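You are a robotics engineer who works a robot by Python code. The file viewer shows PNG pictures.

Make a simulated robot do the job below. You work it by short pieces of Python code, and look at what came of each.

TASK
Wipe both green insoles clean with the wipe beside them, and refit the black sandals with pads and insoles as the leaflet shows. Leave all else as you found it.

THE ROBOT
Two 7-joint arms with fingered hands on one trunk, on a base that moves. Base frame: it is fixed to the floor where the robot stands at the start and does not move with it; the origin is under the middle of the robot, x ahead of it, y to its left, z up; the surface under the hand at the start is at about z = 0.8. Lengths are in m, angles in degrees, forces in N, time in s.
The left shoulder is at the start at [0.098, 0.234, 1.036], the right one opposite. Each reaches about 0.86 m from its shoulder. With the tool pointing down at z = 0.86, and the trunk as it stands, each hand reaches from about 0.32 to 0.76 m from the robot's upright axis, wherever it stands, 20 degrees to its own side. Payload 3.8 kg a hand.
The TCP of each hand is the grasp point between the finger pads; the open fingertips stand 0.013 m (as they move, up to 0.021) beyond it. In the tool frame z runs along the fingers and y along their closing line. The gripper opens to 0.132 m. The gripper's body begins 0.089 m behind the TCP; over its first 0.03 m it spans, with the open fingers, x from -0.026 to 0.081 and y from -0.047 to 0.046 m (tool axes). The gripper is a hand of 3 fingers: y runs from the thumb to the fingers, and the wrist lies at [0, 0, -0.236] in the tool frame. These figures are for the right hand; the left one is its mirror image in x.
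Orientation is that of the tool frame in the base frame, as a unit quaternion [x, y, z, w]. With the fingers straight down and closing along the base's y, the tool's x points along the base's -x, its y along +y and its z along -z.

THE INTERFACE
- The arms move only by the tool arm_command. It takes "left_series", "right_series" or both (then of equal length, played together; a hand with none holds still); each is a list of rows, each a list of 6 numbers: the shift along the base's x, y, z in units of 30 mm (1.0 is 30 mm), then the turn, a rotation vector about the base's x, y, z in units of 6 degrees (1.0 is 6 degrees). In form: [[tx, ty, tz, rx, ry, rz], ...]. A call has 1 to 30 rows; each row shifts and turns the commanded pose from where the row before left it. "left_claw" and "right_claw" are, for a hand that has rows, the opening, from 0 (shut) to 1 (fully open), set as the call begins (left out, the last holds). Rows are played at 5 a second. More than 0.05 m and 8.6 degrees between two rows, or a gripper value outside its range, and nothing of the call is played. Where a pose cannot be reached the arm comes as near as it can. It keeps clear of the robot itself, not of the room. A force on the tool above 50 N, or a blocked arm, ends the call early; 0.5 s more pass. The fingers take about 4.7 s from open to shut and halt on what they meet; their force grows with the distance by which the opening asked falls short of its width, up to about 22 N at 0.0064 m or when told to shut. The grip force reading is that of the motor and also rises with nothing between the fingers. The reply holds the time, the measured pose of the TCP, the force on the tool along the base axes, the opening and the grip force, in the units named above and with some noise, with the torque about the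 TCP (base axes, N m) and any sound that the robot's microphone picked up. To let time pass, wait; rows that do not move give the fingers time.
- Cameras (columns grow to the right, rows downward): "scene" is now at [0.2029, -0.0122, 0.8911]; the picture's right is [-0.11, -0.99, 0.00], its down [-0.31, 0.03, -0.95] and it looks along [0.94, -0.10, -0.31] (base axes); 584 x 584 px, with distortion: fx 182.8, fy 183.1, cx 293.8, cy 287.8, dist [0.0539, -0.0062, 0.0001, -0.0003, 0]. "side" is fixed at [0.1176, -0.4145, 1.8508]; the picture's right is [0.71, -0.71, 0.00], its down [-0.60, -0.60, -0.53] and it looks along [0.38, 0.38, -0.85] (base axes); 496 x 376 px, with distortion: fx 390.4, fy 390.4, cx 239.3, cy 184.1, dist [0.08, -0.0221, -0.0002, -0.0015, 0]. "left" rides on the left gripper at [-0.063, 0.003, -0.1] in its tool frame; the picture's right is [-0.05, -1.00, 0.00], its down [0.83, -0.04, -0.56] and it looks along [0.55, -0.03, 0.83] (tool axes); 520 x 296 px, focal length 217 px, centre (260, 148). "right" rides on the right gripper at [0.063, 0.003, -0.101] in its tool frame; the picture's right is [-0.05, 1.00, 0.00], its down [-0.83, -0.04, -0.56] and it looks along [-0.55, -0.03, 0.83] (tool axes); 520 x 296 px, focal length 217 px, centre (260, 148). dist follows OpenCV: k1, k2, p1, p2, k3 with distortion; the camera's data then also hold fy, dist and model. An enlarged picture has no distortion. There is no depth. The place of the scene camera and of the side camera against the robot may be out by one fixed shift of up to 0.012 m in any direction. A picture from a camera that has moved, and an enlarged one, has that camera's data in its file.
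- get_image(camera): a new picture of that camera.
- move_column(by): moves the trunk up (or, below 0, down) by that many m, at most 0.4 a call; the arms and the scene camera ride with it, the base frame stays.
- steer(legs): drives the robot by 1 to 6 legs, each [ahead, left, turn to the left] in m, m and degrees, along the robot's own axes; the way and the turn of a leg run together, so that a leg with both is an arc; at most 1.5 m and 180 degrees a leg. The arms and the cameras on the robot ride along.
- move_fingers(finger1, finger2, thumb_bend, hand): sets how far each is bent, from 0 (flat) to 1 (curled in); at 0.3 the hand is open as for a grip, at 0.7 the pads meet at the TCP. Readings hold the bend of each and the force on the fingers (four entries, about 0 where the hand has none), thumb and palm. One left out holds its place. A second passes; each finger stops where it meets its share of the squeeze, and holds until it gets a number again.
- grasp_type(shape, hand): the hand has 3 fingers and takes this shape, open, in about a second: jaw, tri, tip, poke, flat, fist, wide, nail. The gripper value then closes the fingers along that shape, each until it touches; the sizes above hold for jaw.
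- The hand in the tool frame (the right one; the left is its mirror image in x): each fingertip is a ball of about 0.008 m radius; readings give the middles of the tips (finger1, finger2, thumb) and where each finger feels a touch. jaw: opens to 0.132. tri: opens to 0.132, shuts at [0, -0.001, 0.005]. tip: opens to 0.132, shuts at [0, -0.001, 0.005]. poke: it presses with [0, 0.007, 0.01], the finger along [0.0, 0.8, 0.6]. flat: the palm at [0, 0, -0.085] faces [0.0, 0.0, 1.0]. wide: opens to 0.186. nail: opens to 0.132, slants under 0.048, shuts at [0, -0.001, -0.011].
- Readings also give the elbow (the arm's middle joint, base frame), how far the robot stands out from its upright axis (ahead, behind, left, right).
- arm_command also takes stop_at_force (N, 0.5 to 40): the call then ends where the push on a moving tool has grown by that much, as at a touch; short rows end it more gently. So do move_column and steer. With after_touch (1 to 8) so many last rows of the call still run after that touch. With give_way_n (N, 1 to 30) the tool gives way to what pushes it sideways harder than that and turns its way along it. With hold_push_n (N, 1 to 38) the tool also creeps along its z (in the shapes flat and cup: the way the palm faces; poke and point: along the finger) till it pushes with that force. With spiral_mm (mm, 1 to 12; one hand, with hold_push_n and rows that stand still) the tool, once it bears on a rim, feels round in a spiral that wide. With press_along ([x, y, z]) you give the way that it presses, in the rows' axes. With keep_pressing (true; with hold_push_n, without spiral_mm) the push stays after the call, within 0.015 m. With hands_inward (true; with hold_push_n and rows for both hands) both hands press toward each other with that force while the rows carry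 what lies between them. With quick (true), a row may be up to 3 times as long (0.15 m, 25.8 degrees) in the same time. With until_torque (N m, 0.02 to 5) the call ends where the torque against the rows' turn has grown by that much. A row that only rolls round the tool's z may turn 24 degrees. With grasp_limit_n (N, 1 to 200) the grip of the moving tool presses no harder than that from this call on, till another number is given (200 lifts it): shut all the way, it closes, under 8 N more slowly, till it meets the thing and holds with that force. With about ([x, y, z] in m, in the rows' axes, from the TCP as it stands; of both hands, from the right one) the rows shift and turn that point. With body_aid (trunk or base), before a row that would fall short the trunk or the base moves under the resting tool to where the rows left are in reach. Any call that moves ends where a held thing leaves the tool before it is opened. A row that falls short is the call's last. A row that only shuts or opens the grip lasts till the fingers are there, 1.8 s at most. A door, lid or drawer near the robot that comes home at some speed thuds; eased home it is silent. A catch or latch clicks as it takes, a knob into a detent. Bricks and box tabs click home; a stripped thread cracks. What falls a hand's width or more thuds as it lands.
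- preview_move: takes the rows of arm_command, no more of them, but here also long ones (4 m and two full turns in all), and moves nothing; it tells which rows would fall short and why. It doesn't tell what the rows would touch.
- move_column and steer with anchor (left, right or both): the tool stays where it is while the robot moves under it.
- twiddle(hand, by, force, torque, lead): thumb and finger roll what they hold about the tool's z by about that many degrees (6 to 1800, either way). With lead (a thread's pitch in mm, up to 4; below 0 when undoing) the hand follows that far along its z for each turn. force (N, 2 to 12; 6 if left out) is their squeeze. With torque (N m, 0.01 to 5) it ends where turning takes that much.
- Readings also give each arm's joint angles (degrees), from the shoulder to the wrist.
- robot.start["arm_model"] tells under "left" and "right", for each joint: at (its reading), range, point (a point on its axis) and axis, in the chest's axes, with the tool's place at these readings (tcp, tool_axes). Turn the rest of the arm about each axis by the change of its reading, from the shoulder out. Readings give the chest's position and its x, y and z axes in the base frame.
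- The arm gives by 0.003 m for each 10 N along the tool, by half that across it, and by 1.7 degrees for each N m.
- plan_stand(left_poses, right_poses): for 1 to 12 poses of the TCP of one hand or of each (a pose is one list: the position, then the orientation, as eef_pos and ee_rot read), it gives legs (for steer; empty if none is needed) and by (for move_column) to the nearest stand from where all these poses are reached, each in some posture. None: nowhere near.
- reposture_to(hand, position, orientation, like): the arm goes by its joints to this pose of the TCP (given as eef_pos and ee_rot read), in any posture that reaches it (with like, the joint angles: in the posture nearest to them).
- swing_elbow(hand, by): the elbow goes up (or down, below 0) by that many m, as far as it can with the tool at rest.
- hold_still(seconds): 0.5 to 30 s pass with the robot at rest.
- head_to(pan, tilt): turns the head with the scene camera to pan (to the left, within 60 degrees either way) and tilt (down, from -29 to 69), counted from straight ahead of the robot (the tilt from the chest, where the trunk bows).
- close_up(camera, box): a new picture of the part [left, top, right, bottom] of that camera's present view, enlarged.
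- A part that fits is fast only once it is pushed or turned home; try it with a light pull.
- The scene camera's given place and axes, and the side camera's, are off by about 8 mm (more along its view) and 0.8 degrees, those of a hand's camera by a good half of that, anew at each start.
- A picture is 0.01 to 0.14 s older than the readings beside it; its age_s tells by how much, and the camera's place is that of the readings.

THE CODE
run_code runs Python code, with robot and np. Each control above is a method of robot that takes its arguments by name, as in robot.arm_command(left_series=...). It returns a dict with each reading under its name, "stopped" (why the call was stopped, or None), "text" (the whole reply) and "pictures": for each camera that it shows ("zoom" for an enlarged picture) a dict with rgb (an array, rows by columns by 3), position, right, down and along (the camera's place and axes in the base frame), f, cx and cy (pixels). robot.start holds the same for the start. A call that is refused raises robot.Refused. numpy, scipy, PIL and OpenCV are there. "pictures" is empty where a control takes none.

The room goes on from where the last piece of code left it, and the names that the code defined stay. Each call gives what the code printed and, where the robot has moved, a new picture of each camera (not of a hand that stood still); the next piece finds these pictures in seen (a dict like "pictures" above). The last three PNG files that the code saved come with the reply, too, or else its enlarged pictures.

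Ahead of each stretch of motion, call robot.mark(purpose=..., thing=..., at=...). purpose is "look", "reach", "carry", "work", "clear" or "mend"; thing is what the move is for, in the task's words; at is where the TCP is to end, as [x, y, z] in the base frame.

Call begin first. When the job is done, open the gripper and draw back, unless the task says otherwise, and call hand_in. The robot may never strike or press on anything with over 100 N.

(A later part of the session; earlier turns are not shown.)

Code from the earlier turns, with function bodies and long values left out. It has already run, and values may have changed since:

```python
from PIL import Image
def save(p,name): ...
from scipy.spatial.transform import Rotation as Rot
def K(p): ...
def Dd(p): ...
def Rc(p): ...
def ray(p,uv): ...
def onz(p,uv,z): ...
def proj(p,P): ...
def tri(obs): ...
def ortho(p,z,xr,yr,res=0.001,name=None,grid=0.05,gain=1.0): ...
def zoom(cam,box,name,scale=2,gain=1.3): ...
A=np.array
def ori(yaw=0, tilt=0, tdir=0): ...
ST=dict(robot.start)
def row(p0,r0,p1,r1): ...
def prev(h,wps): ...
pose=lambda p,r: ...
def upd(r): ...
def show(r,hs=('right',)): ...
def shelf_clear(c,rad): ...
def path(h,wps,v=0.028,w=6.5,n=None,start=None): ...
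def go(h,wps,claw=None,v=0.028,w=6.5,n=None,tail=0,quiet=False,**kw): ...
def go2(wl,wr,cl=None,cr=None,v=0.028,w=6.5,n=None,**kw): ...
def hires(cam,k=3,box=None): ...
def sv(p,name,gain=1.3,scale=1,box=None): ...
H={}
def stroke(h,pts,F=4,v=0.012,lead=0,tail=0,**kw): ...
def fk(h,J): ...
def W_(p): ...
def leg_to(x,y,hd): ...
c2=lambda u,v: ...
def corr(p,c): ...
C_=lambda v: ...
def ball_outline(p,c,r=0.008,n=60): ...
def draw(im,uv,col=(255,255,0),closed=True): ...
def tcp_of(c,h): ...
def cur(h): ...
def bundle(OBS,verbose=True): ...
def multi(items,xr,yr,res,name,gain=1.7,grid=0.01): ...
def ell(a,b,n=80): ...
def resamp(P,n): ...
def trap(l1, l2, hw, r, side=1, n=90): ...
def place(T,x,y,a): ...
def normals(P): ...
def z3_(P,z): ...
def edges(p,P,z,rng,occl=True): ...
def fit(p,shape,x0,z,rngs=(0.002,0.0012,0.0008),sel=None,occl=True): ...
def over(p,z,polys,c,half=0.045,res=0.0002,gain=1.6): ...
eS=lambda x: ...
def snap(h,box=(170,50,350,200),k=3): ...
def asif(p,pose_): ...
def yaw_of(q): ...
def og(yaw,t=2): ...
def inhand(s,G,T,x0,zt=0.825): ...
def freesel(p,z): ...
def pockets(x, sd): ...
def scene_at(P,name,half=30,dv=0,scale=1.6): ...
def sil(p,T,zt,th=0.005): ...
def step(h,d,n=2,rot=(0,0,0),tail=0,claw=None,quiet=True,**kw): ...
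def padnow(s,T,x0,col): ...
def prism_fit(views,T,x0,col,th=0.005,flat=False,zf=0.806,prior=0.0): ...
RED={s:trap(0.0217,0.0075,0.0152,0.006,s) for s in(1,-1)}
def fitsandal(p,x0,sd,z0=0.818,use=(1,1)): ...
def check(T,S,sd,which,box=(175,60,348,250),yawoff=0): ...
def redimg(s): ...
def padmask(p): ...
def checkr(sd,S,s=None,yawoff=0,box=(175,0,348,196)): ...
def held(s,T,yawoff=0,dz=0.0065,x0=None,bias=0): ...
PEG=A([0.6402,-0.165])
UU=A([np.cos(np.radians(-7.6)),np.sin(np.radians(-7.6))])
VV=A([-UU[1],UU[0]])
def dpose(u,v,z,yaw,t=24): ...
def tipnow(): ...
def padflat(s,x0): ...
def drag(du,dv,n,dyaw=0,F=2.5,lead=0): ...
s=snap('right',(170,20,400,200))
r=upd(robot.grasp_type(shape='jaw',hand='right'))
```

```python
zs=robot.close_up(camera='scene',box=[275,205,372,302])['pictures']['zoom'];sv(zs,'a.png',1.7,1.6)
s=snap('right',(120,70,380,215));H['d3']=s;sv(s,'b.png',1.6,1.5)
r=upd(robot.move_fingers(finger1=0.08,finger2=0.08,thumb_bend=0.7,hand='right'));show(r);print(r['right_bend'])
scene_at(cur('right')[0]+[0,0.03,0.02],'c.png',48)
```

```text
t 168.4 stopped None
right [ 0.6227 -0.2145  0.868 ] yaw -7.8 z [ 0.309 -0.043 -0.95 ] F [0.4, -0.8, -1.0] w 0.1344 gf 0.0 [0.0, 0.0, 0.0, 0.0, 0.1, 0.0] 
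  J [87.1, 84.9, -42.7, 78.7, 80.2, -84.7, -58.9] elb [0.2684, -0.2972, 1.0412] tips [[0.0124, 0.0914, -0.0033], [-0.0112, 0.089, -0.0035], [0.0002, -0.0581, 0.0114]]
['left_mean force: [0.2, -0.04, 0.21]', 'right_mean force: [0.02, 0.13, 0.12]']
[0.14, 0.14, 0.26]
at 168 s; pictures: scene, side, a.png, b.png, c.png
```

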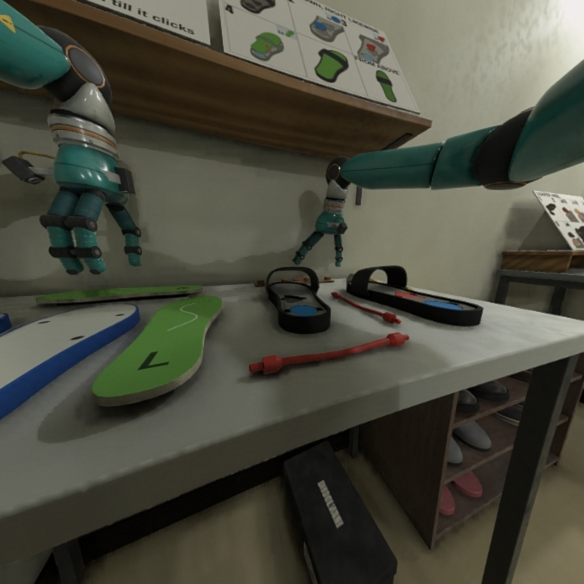

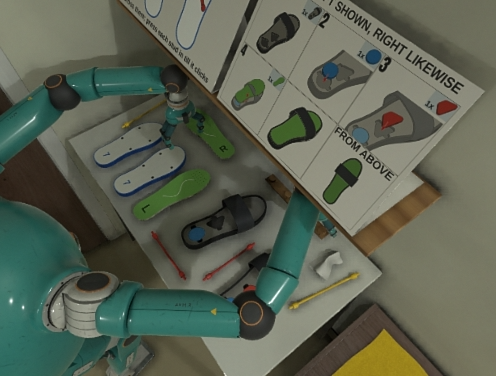

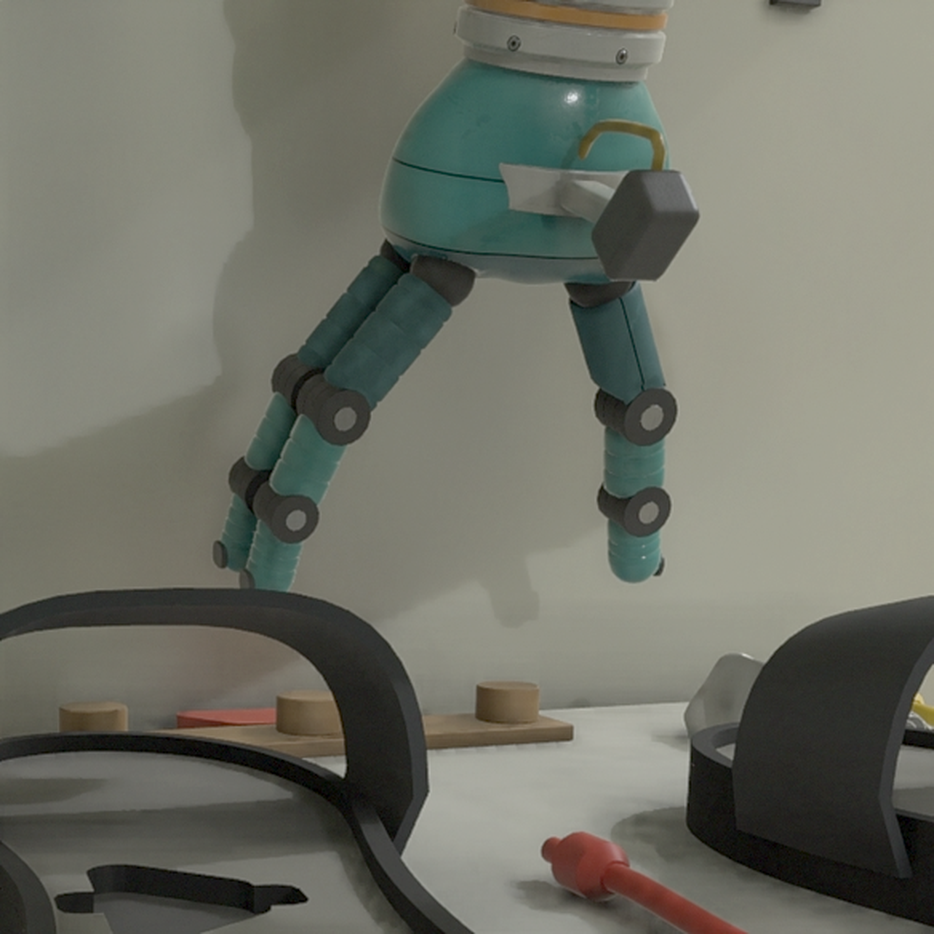

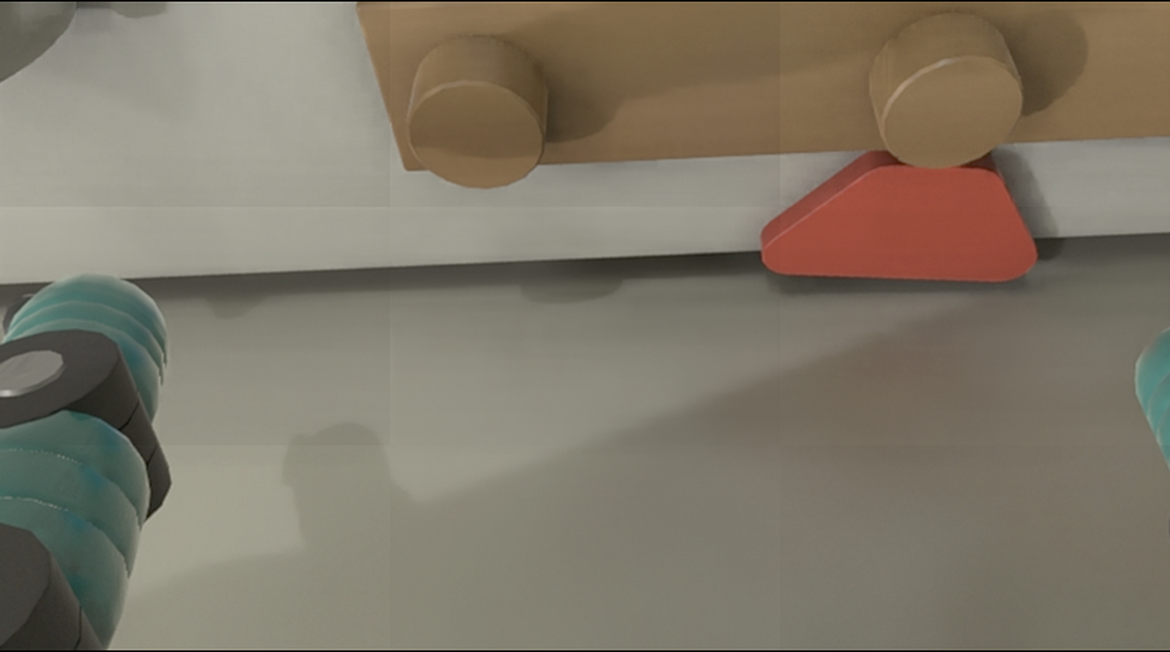

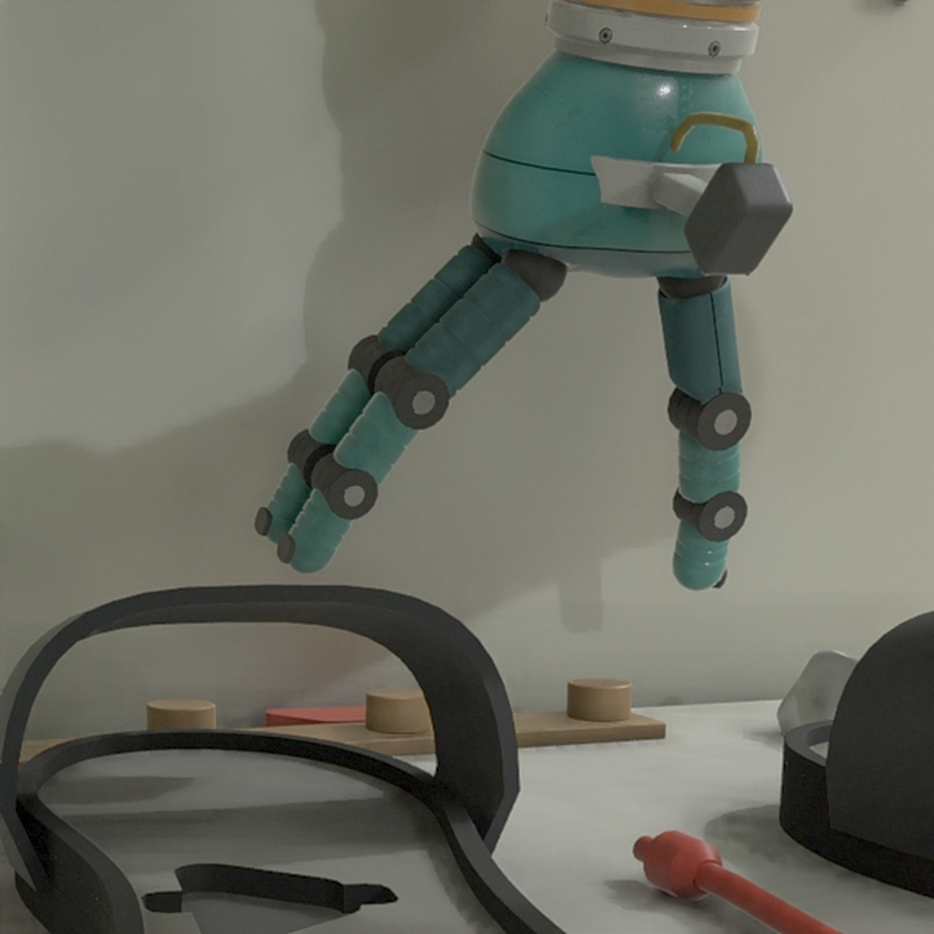

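```python
p,q=H['d3']['tcp'];d3=H['d3']
pg1=onz(d3,A([[476,134]])/1.5,0.819)[0];pg2=onz(d3,A([[951,113]])/1.5,0.819)[0];th=p+q.apply([0,-0.0745,0.004])
for P,uv in((pg1,[508,686]),(pg2,[311,696]),(th,[634,557])): print(P,proj(zs,P)*1.6-uv)
off=(proj(zs,pg1)[0]*1.6-[508,686])
X,e=tri([(d3,A([335,452])/1.5),(zs,(A([516,605])+off)/1.6)]);print(X,e,'u',(X[:2]-PEG)@UU,'peg u',(pg1[:2]-PEG)@UU,(pg2[:2]-PEG)@UU)
E=onz(d3,A([[300,271],[700,254],[1150,234]])/1.5,0.8005);print('edge u',(E[:,:2]-PEG)@UU)
E=onz(d3,A([[600,162],[1150,138]])/1.5,0.8065);print('board u',(E[:,:2]-PEG)@UU)
f=sil(d3,RED[1],0.8055);x,e,n=fit(d3,f,[0.6742,-0.1674,76,0],0.8055);print(x,e)
C=place(A([[-0.0217,-0.0092],[0.0217,-0.0092],[0.0075,0.0092],[-0.0075,0.0092]]),*x[:3]);print(np.c_[(C-PEG)@UU,(C-PEG)@VV])
```

```text
[ 0.6264 -0.2391  0.819 ] [[-6.4644 -9.9953]]
[ 0.6364 -0.1659  0.819 ] [[ -5.4433 -10.0075]]
[ 0.6138 -0.2885  0.8642] [[  9.3456 -13.9191]]
[ 0.6783 -0.2809  0.8408] [0.0004835539782106661, 0.00048355397821061305] u 0.053051723698324865 peg u -0.0038757672232600936 -0.003627697448026482
edge u [0.0452 0.0453 0.0451]
board u [0.014  0.0142]
[ 0.6745 -0.1675 75.7635  0.007 ] 0.05451337424830412
[[ 0.0409 -0.0206]
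 [ 0.0459  0.0226]
 [ 0.026   0.0106]
 [ 0.0243 -0.0043]]
at 168 s; pictures: none, as the robot has not moved
```

```python
r=upd(robot.move_fingers(finger1=0.05,finger2=0.05,thumb_bend=0.3,hand='right'));show(r);print(r['right_bend'])
TIP=A([0,-0.0745,0.004])
def qpush(yaw=-3.6,t=20,roll=8):
    return Rot.from_rotvec(np.r_[-VV,0]*np.radians(t))*ori(yaw,roll,yaw+90)
QP=qpush()
def ppose(u,v,z,q=None):
    q=QP if q is None else q;return np.r_[PEG+u*UU+v*VV,z]-q.apply(TIP),q
p,q=ppose(0.043,-0.04,0.8085)
for nm,t in(('f1',[0.012,0.098,-0.008]),('f2',[-0.012,0.098,-0.008]),('box',[-0.046,0,-0.104]),('wrist',[0,0,-0.236])):
    w=p+q.apply(t);print(nm,(w[:2]-PEG)@UU,(w[:2]-PEG)@VV,w[2])
r=go('right',[ppose(0.025,-0.05,0.85),ppose(0.039,-0.042,0.822)],v=0.02);print(tipnow())
s=snap('right',(100,70,300,200));sv(s,'a.png',1.6,1.6);scene_at([0.675,-0.2,0.83],'b.png',40)
```

```text
t 169.7 stopped None
right [ 0.6227 -0.2145  0.868 ] yaw -7.8 z [ 0.309 -0.043 -0.95 ] F [0.1, 0.2, -0.3] w 0.1488 gf 0.1 [0.0, 0.0, 0.0, 0.0, 0.1, 0.0] 
  J [87.1, 84.9, -42.7, 78.7, 80.2, -84.7, -58.9] elb [0.2684, -0.2972, 1.0412] tips [[0.0117, 0.0986, -0.0091], [-0.0127, 0.0972, -0.0071], [0.0, -0.0631, 0.009]]
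['left_mean force: [-0.04, -0.05, -0.02]', 'right_mean force: [0.08, -0.05, -0.13]']
[0.04, 0.06, 0.19]
f1 0.008388058315614663 0.1279020432258998 0.834096237485318
f2 0.030885744158585682 0.1295761985957588 0.8422847254720316
box 0.04214500217309671 0.021809975905400743 0.9330353197181016
wrist -0.044478654470568944 0.00027507925208657195 1.0406112944327721
t 171.8 stopped None
right [ 0.6736 -0.1385  0.834 ] yaw -0.9 z [ 0.339  0.088 -0.937] F [1.1, -0.2, -0.5] w 0.1623 gf 0.0 [0.0, 0.1, 0.1, 0.0, 0.0, 0.1] 
  J [89.7, 72.6, -42.8, 69.6, 77.9, -79.8, -64.3] elb [0.3129, -0.2516, 1.0068] tips [[0.0125, 0.0987, -0.0097], [-0.0113, 0.0988, -0.0096], [-0.0001, -0.0776, 0.0034]]
["right joints allow a turn about the tool's z of: [240.0, -100.0]"]
[ 0.0395 -0.0424  0.8228]
at 172 s; pictures: scene, right, side, a.png, b.png
```

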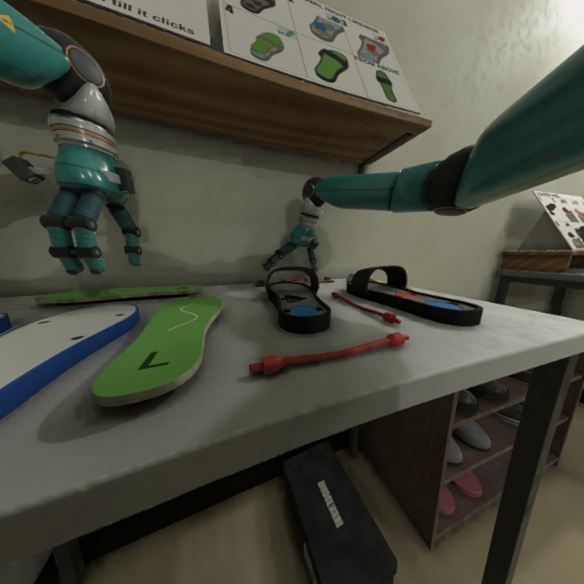

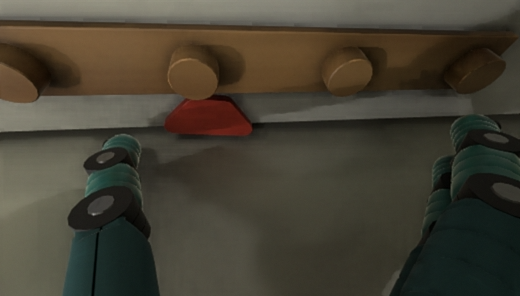

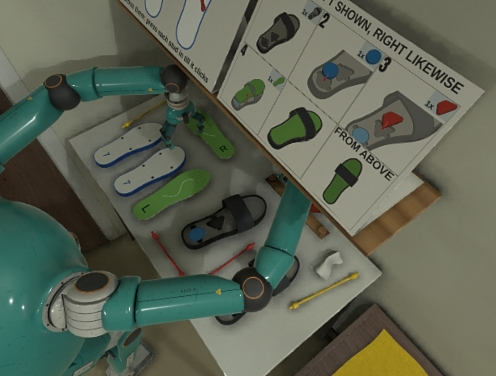

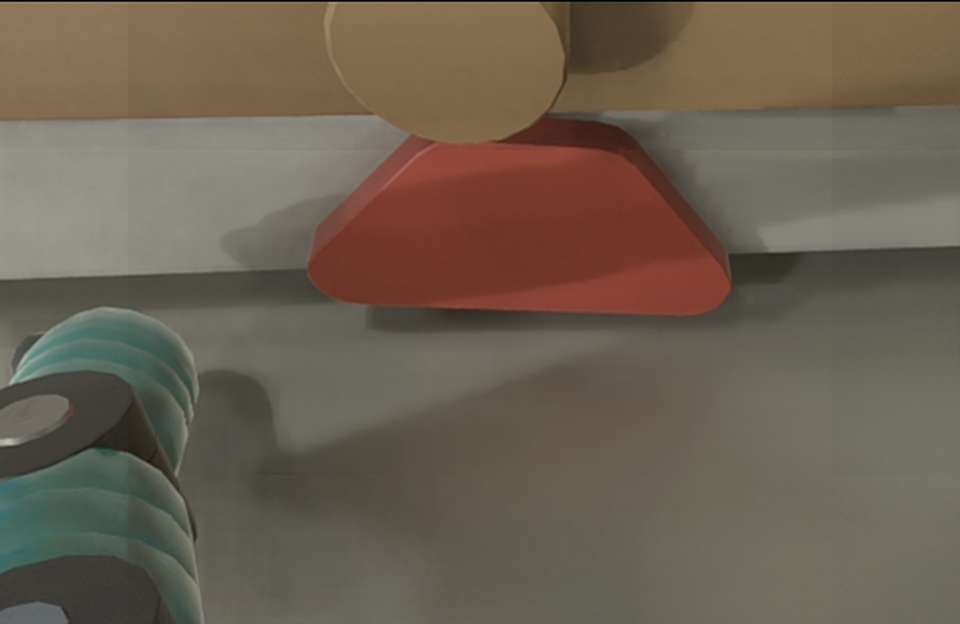

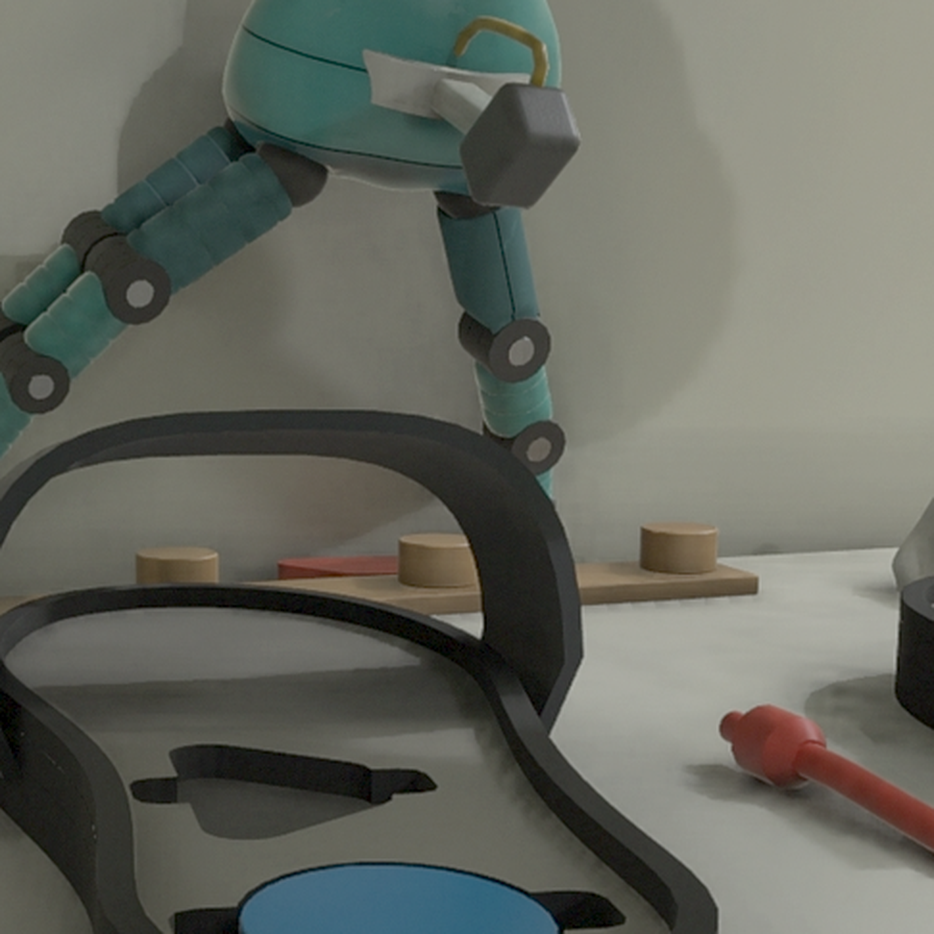

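```python
TIP=A([0,-0.0776,0.0034])
r=go('right',[ppose(0.0428,-0.040,0.8072)],v=0.006,quiet=True,stop_at_force=2);print(r['stopped'],r['right_force'],r['right_finger forces'],tipnow())
def padnow(x0,box=(90,60,290,174)):
    s=snap('right',box);x,_=prism_fit([s],RED[1],[x0[0],x0[1],0.8055,x0[2],0,0],'r',flat=True,zf=0.8055)
    f=sil(s,RED[1],0.8055);x,e,n=fit(s,f,[x[0],x[1],x[3]],0.8055)
    C=place(A([[0,0],[-0.0217,-0.0092],[0.0217,-0.0092],[0.0075,0.0092],[-0.0075,0.0092]]),*x[:3]);print(x,e,'\ncentre, corners u,v',np.c_[(C-PEG)@UU,(C-PEG)@VV].round(4).tolist())
    p,q=s['tcp'];t=p+q.apply(TIP);Image.fromarray(over(s,0.8055,[f(x),ell(.008,.008)+t[:2]],x,(0.045,0.07))).save('a.png');return x
def push(u,v,z=0.8085,vv=0.005,q=None):
    r=go('right',[ppose(u,v,z,q)],v=vv,quiet=True,stop_at_force=3);print(r['stopped'],r['right_force'],r['right_finger forces'],'tip',tipnow());return r
push(0.0425,-0.012)
xq=padnow(np.r_[PEG+0.033*UU+0.024*VV,78]);scene_at([0.675,-0.16,0.82],'b.png',25)
```

```text
None [-0.1, -0.1, -1.2] [0.1, 0.0, 0.0, 0.0, 0.2, 0.0] [ 0.044  -0.0399  0.808 ]
None [-0.5, 0.7, 0.1] [0.1, 0.0, 0.0, 0.0, 0.0, 0.0] tip [ 0.0408 -0.0135  0.8081]
prism [ 0.6755 -0.1493  0.8055 77.2046  0.      0.    ] 1.01
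[ 0.6755 -0.1492 78.326 ] 0.15721643226069879 
centre, corners u,v [[0.0329, 0.0204], [0.0406, -0.0019], [0.0436, 0.0414], [0.0243, 0.0285], [0.0232, 0.0135]]
at 175 s; pictures: scene, right, side, a.png, b.png
```

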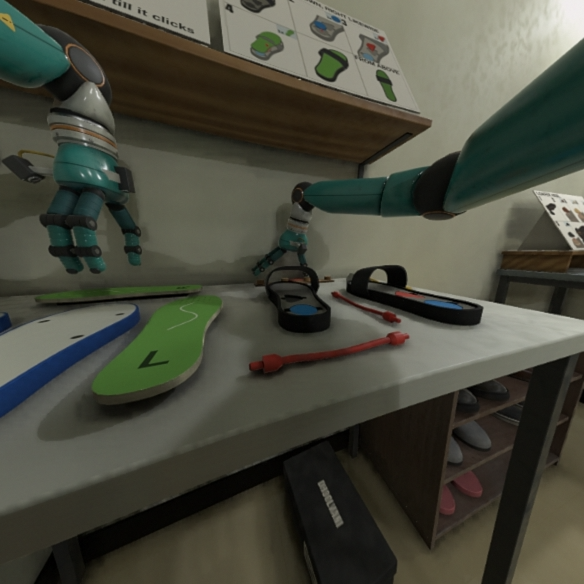

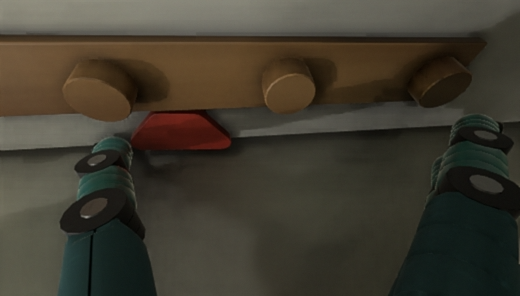

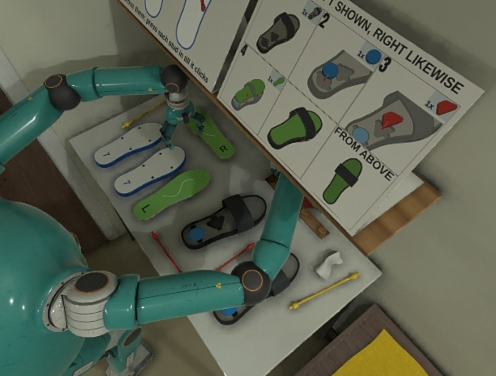

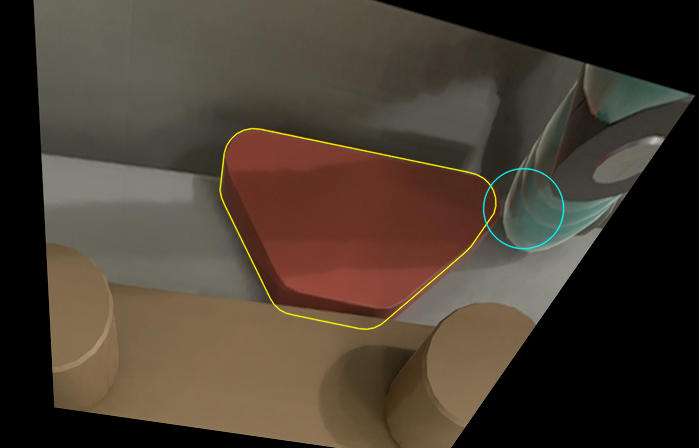

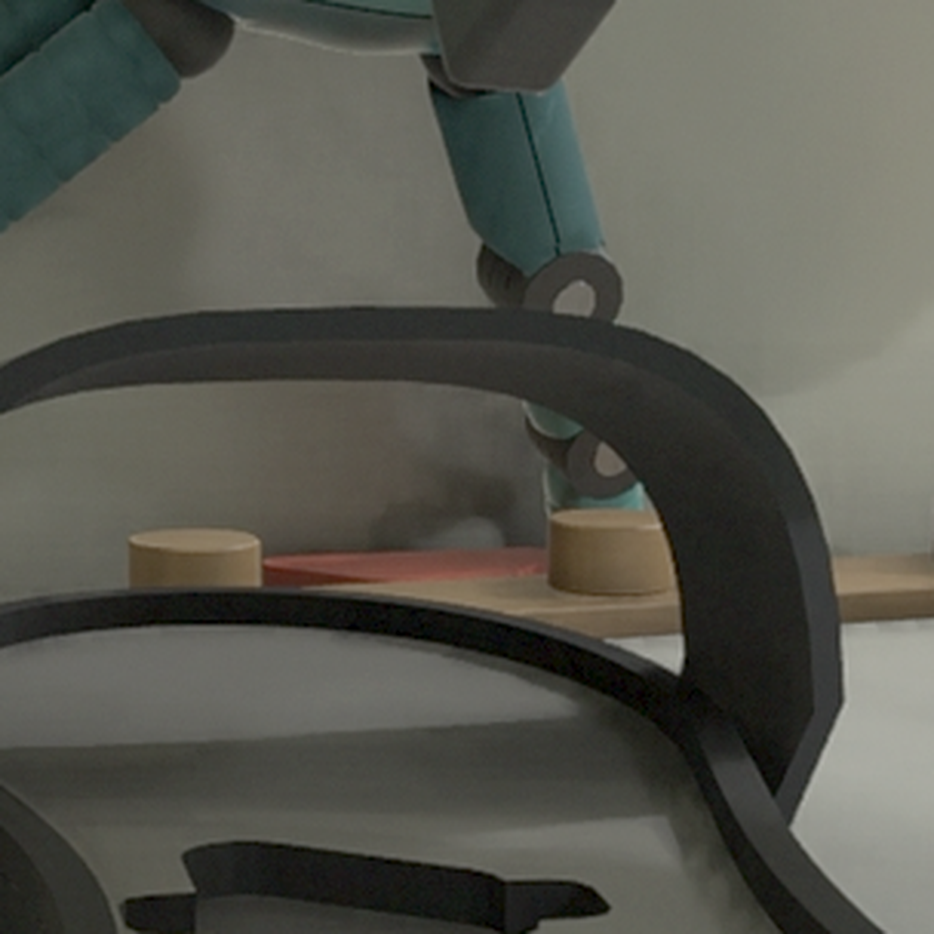

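```python
push(0.0425,0.04,0.808)
xq=padnow(np.r_[PEG+0.031*UU+0.074*VV,84])
```

```text
None [-0.3, 0.0, -0.6] [0.0, 0.0, 0.0, 0.0, 0.1, 0.0] tip [0.0429 0.0424 0.8066]
prism [ 0.6799 -0.0994  0.8055 95.8887  0.      0.    ] 0.56
[ 0.68   -0.0995 96.3093] 0.08141271732567296 
centre, corners u,v [[0.0308, 0.0702], [0.0449, 0.0514], [0.0345, 0.0935], [0.02, 0.0753], [0.0236, 0.0607]]
at 178 s; pictures: scene, right, side, a.png
```

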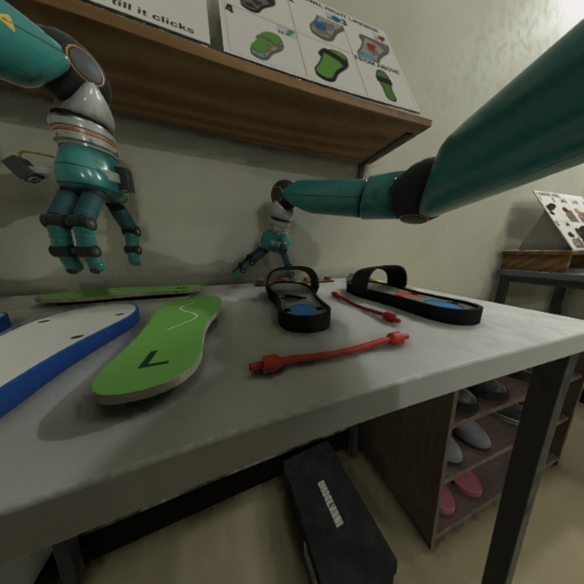

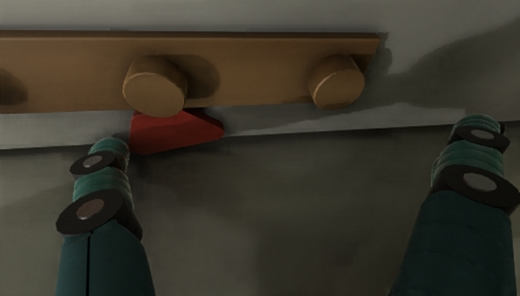

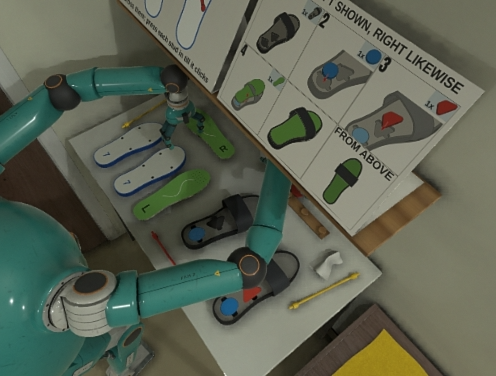

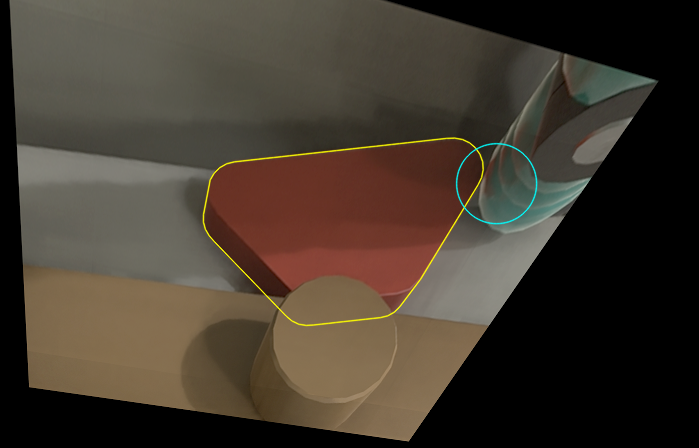

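```python
print(ST['right_fingertips'])
push(0.0432,0.105,0.808)
xq=padnow(np.r_[PEG+0.031*UU+0.134*VV,98])
```

```text
[[0.0121, 0.0994, -0.0111], [-0.0113, 0.0988, -0.0096], [0.0, -0.0832, 0.0013]]
None [0.5, -0.3, 0.1] [0.0, 0.0, 0.1, 0.0, 0.1, 0.0] tip [0.0434 0.1038 0.8084]
prism [  0.6878  -0.0492   0.8055 123.2683   0.       0.    ] 3.02
[  0.687   -0.0495 125.052 ] 0.13896771241676248 
centre, corners u,v [[0.0311, 0.1207], [0.0526, 0.1109], [0.0231, 0.1429], [0.0192, 0.12], [0.0294, 0.1089]]
at 182 s; pictures: scene, right, side, a.png
```

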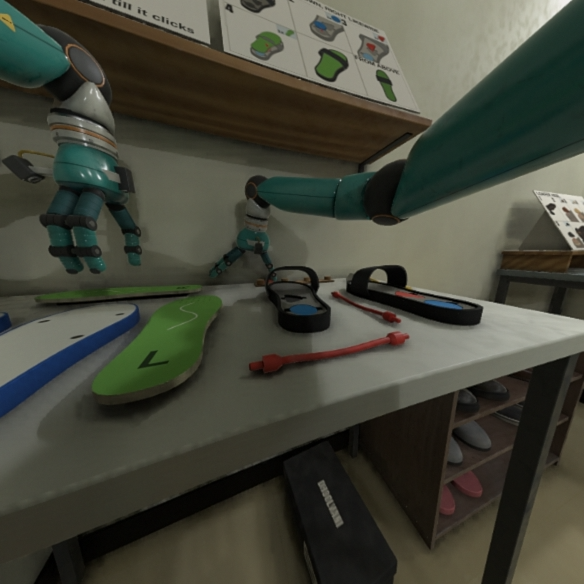

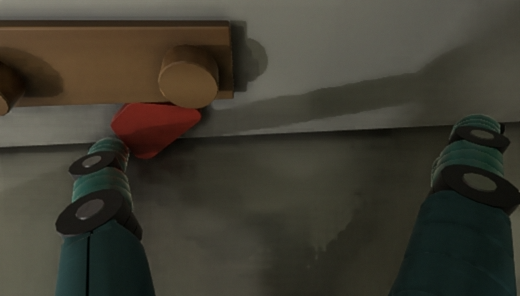

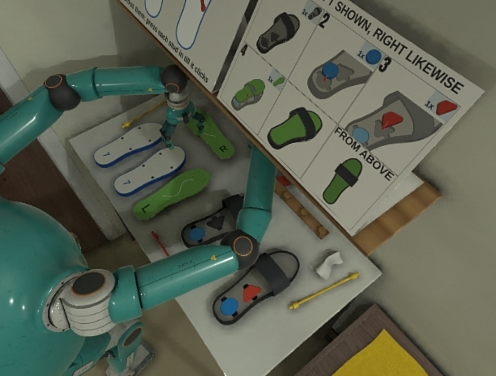

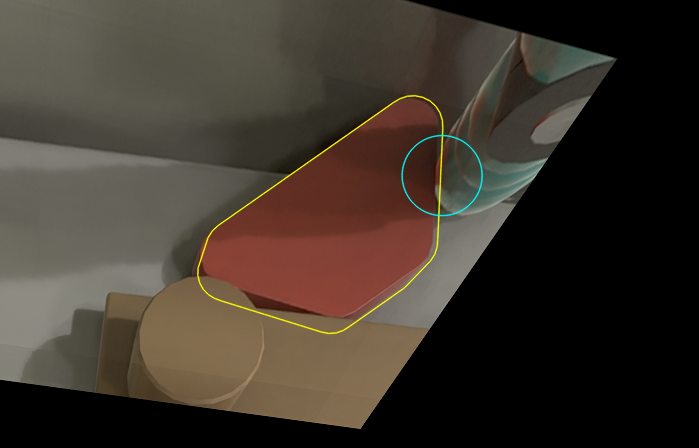

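```python
TIP=A(ST['right_fingertips'][2]);print(TIP,tipnow())
push(0.040,0.158,0.8078)
xq=padnow(np.r_[PEG+0.029*UU+0.182*VV,138])
```

```text
[ 0.     -0.0832  0.0013] [0.0433 0.098  0.8097]
None [0.0, -0.7, 0.5] [0.0, 0.0, 0.0, 0.0, 0.1, 0.0] tip [0.04   0.1583 0.8103]
prism [  0.6867   0.0067   0.8055 149.5532   0.       0.    ] 1.25
[  0.6868   0.0066 149.909 ] 0.14105669520714 
centre, corners u,v [[0.0235, 0.1762], [0.0471, 0.1764], [0.007, 0.193], [0.0131, 0.1706], [0.0269, 0.1648]]
at 185 s; pictures: scene, right, side, a.png
```

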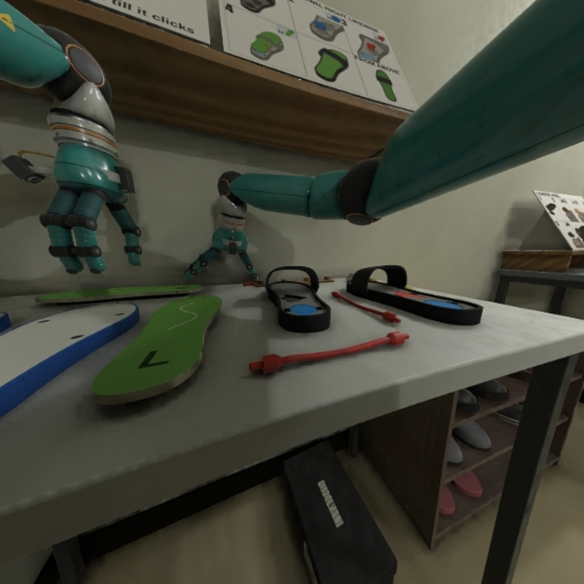

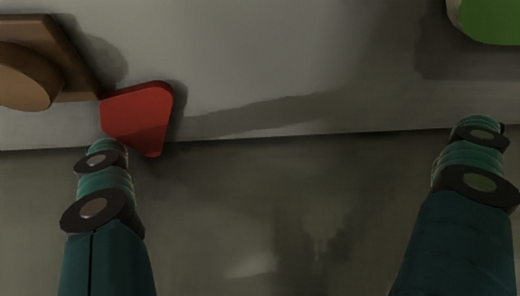

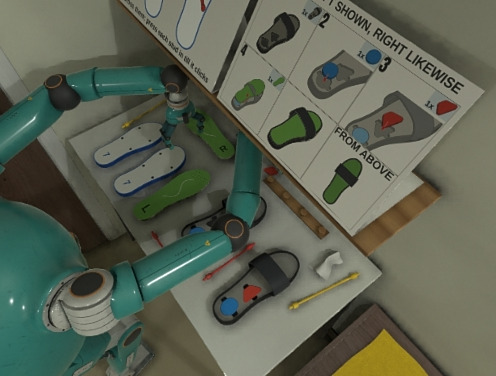

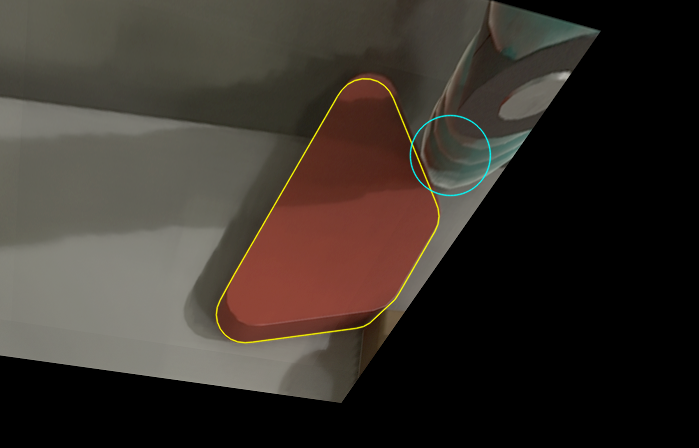

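```python
push(0.0185,0.185,0.8072)
xq=padnow(np.r_[PEG+0.003*UU+0.203*VV,152],box=(70,50,270,164))
```

```text
None [0.0, -0.2, 1.2] [0.0, 0.0, 0.0, 0.1, 0.9, 0.1] tip [0.0186 0.1845 0.805 ]
prism [  0.6685   0.0351   0.8055 154.8306   0.       0.    ] 1.16
[  0.6682   0.0352 154.7108] 0.2584155242915426 
centre, corners u,v [[0.0013, 0.2021], [0.0248, 0.2043], [-0.0166, 0.2175], [-0.0086, 0.1956], [0.0057, 0.1911]]
at 187 s; pictures: scene, right, side, a.png
```

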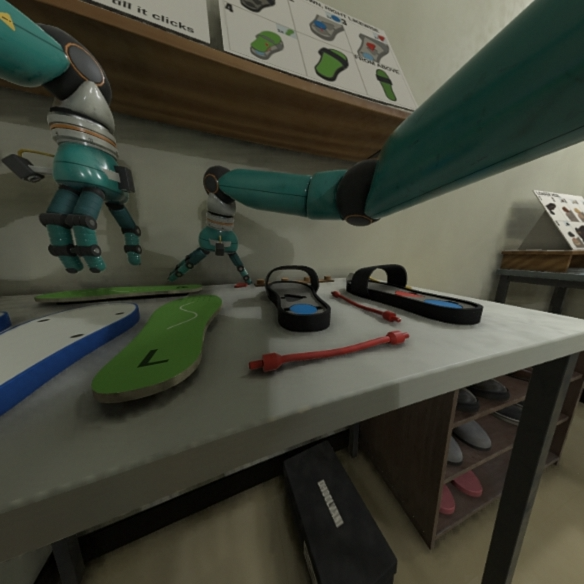

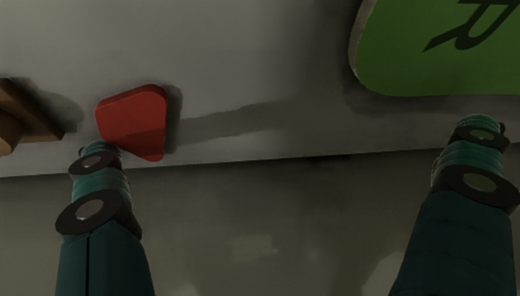

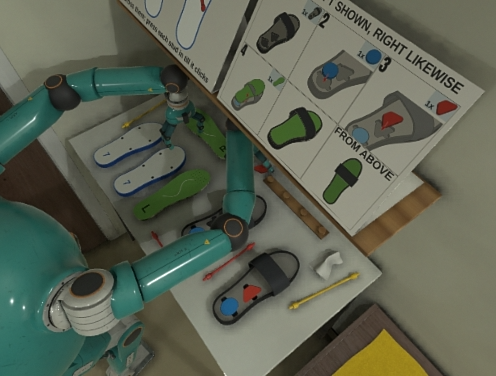

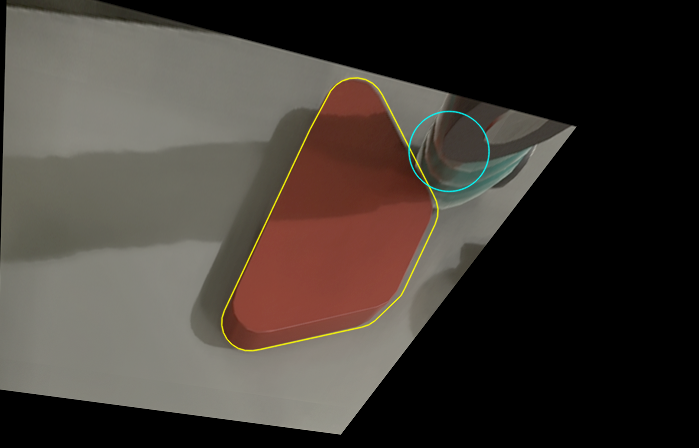

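```python
push(0.002,0.2045,0.8075)
xq=padnow(np.r_[PEG-0.015*UU+0.221*VV,160],box=(70,50,270,164))
r=go('right',[([xq[0]+0.005,xq[1]+0.045,0.85],ori(-5,12,-7.6)),([xq[0]-0.004,xq[1],0.852],ori(-12,3,-7.6))],v=0.02,grasp_limit_n=200)
r=upd(robot.grasp_type(shape='nail',hand='right'));show(r)
```

```text
None [0.6, -0.1, 0.0] [0.1, 0.0, 0.1, 0.0, 0.0, 0.1] tip [0.0013 0.2056 0.8081]
prism [  0.6568   0.0573   0.8055 154.1092   0.       0.    ] 0.83
[  0.6568   0.0573 154.2448] 0.16196727764227423 
centre, corners u,v [[-0.013, 0.2225], [0.0105, 0.2245], [-0.0307, 0.238], [-0.0229, 0.2161], [-0.0087, 0.2114]]
t 191.0 stopped None
right [0.654  0.0578 0.8517] yaw -11.8 z [ 0.053 -0.008 -0.999] F [0.0, 0.7, -0.2] w 0.171 gf 0.1 [0.0, 0.0, 0.0, 0.1, 0.0, 0.1] 
  J [111.2, 44.0, -52.0, 49.1, 72.4, -101.1, -43.6] elb [0.3853, -0.0825, 1.0279] tips [[0.0123, 0.0997, -0.009], [-0.0113, 0.0988, -0.0096], [-0.0001, -0.0866, -0.0017]]
["right joints allow a turn about the tool's z of: [220.0, -130.0]"]
t 191.9 stopped None
right [0.6539 0.0577 0.8516] yaw -11.8 z [ 0.054 -0.009 -0.998] F [0.4, -0.2, -0.5] w 0.1321 gf 0.1 [0.1, 0.0, 0.1, 0.0, 0.0, 0.1] 
  J [111.2, 44.1, -52.0, 49.3, 72.4, -101.1, -43.5] elb [0.3865, -0.0883, 1.0321] tips [[0.0114, 0.0748, 0.0056], [-0.0118, 0.0749, 0.0053], [0.0003, -0.0747, 0.0042]]
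at 192 s; pictures: scene, right, side, a.png
```

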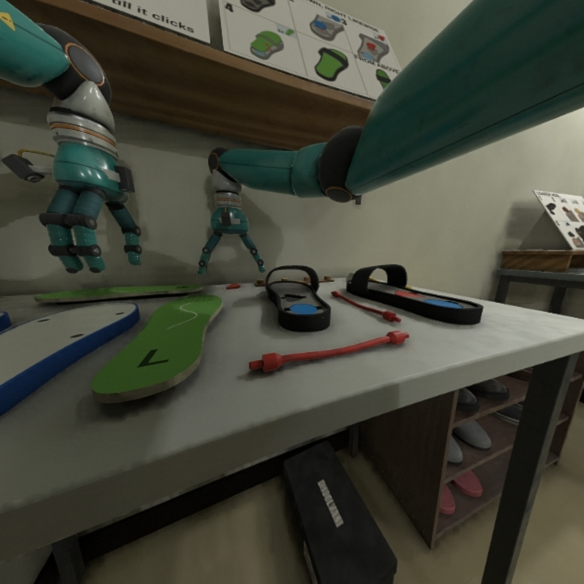

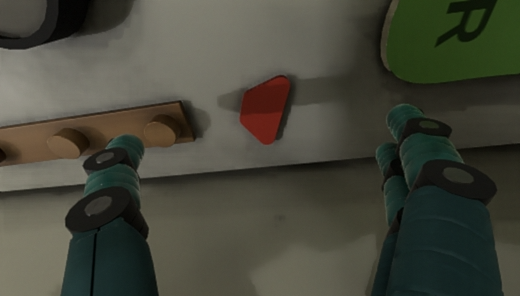

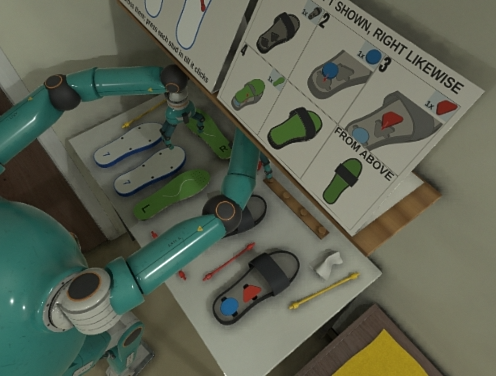

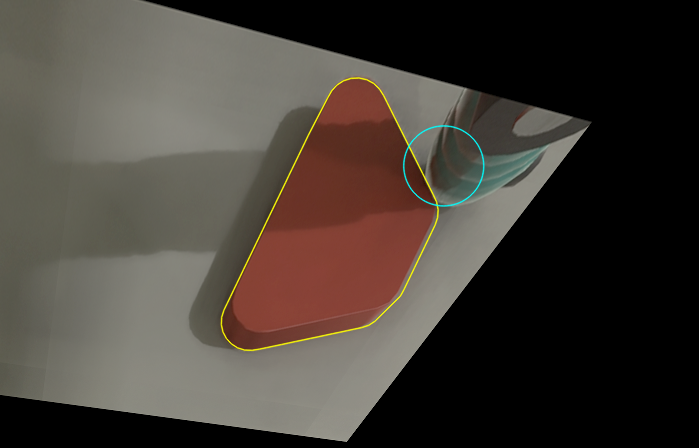

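```python
import inspect
print(cur('right'),cur('left'))
print(ST.keys())
```

```text
(array([0.6539, 0.0577, 0.8516]), Rotation.from_matrix(array([[-0.9772,  0.2052,  0.0542],
                            [ 0.205 ,  0.9787, -0.0092],
                            [-0.0549,  0.0021, -0.9985]]))) (array([0.5393, 0.255 , 0.8844]), Rotation.from_matrix(array([[-0.2349, -0.972 ,  0.0004],
                            [-0.972 ,  0.2349,  0.0018],
                            [-0.0018,  0.0001, -1.    ]])))
dict_keys(['stopped', 'text', 'time', 'left_eef_pos', 'left_ee_rot', 'left_force', 'left_moment', 'left_gripper_width', 'left_finger_force', 'left_shape', 'left_bend', 'left_finger forces', 'left_fingertips', 'left_joint angles', 'left_elbow', 'right_eef_pos', 'right_ee_rot', 'right_force', 'right_moment', 'right_gripper_width', 'right_finger_force', 'right_shape', 'right_bend', 'right_finger forces', 'right_fingertips', 'right_joint angles', 'right_elbow', 'trunk travel left (down, up)', 'robot x, y, heading', 'stands out', 'chest position', 'chest axes', 'head pan, tilt', 'pictures', 'arm_model', "left joints allow a turn about the tool's z of", "right joints allow a turn about the tool's z of", 'stopped in row 8 (right hand)', 'left_mean force', 'right_mean force', 'stopped in row 6 (right hand)', 'stopped in row 5 (right hand)', 'right_touch', 'stopped in row 9 (right hand)', 'cut short', 'stopped in row 3 (right hand)', 'stopped in row 4 (right hand)'])
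at 192 s; pictures: none, as the robot has not moved
```

```python
s=snap('right',(130,20,390,260))
print(s['tcp'][0],yaw_of(s['tcp'][1]))
sv(s,'b.png',1.5)
f=sil(s,RED[-1],0.8055)
x,e,n=fit(redimg(s),f,[0.6568,0.0573,-25.8],0.8055,rngs=(0.003,0.002,0.0012,0.0008));print(x,e,n)
Image.fromarray(over(s,0.8055,[f(x)],x)).save('a.png')
```

```text
[0.6539 0.0577 0.8516] -11.841577656027482
[  0.6575   0.0574 -25.6443] 0.0753800511401323 90
at 192 s; pictures: b.png, a.png
```

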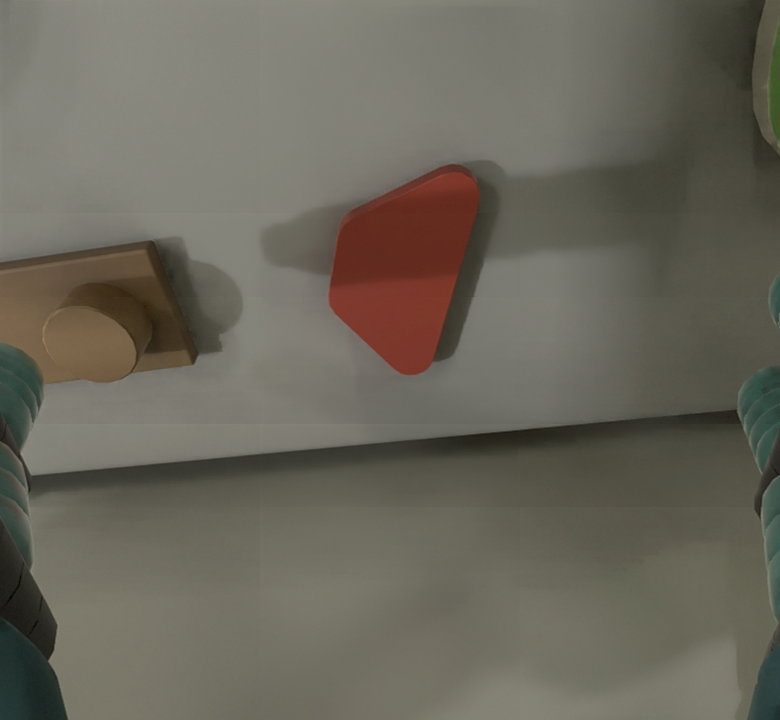

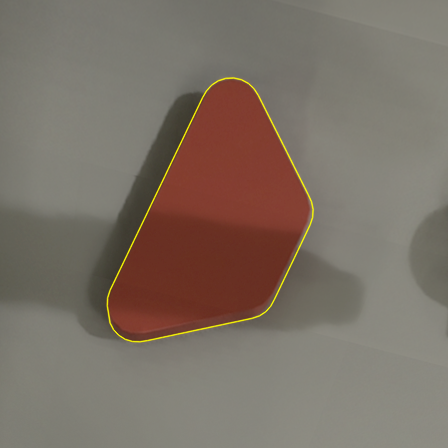

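```python
print(RED[-1].min(0),RED[-1].max(0))
robot.mark(purpose='reach',thing='red arch pad',at=[0.6575,0.0574,0.80])
q=og(-25.6,0)
r=go('right',[([0.656,0.0575,0.848],og(-21,1)),([0.6575,0.0574,0.818],q)],claw=0.31,n=17,grasp_limit_n=5)
s=snap('right',(175,30,348,200));p,qq=s['tcp'];print(p,yaw_of(qq))
f=sil(s,RED[-1],0.8055)
x,e,n=fit(redimg(s),f,[0.6575,0.0574,-25.6],0.8055,rngs=(0.003,0.002,0.0012,0.0008));print(x,e,n,(x[:2]-p[:2])*1000)
Image.fromarray(over(s,0.8055,[f(x)],x)).save('a.png')
```

```text
[-0.0277 -0.0152] [0.0277 0.0152]
t 195.5 stopped None
right [0.6569 0.0566 0.8175] yaw -25.8 z [ 0.002  0.006 -1.   ] F [0.4, 0.3, 0.4] w 0.0407 gf 0.1 [0.1, 0.0, 0.1, 0.0, 0.0, 0.1] 
  J [109.6, 40.7, -51.0, 41.9, 71.4, -99.5, -33.9] elb [0.3877, -0.0707, 1.0126] tips [[0.012, 0.0285, -0.0116], [-0.0111, 0.0278, -0.0113], [0.0001, -0.0301, -0.0118]]
["right joints allow a turn about the tool's z of: [210.0, -140.0]"]
[0.6569 0.0566 0.8175] -25.845850930592484
[  0.6574   0.0572 -25.8503] 0.06460548720890472 90 [0.4807 0.5675]
at 196 s; pictures: scene, right, side, a.png
```

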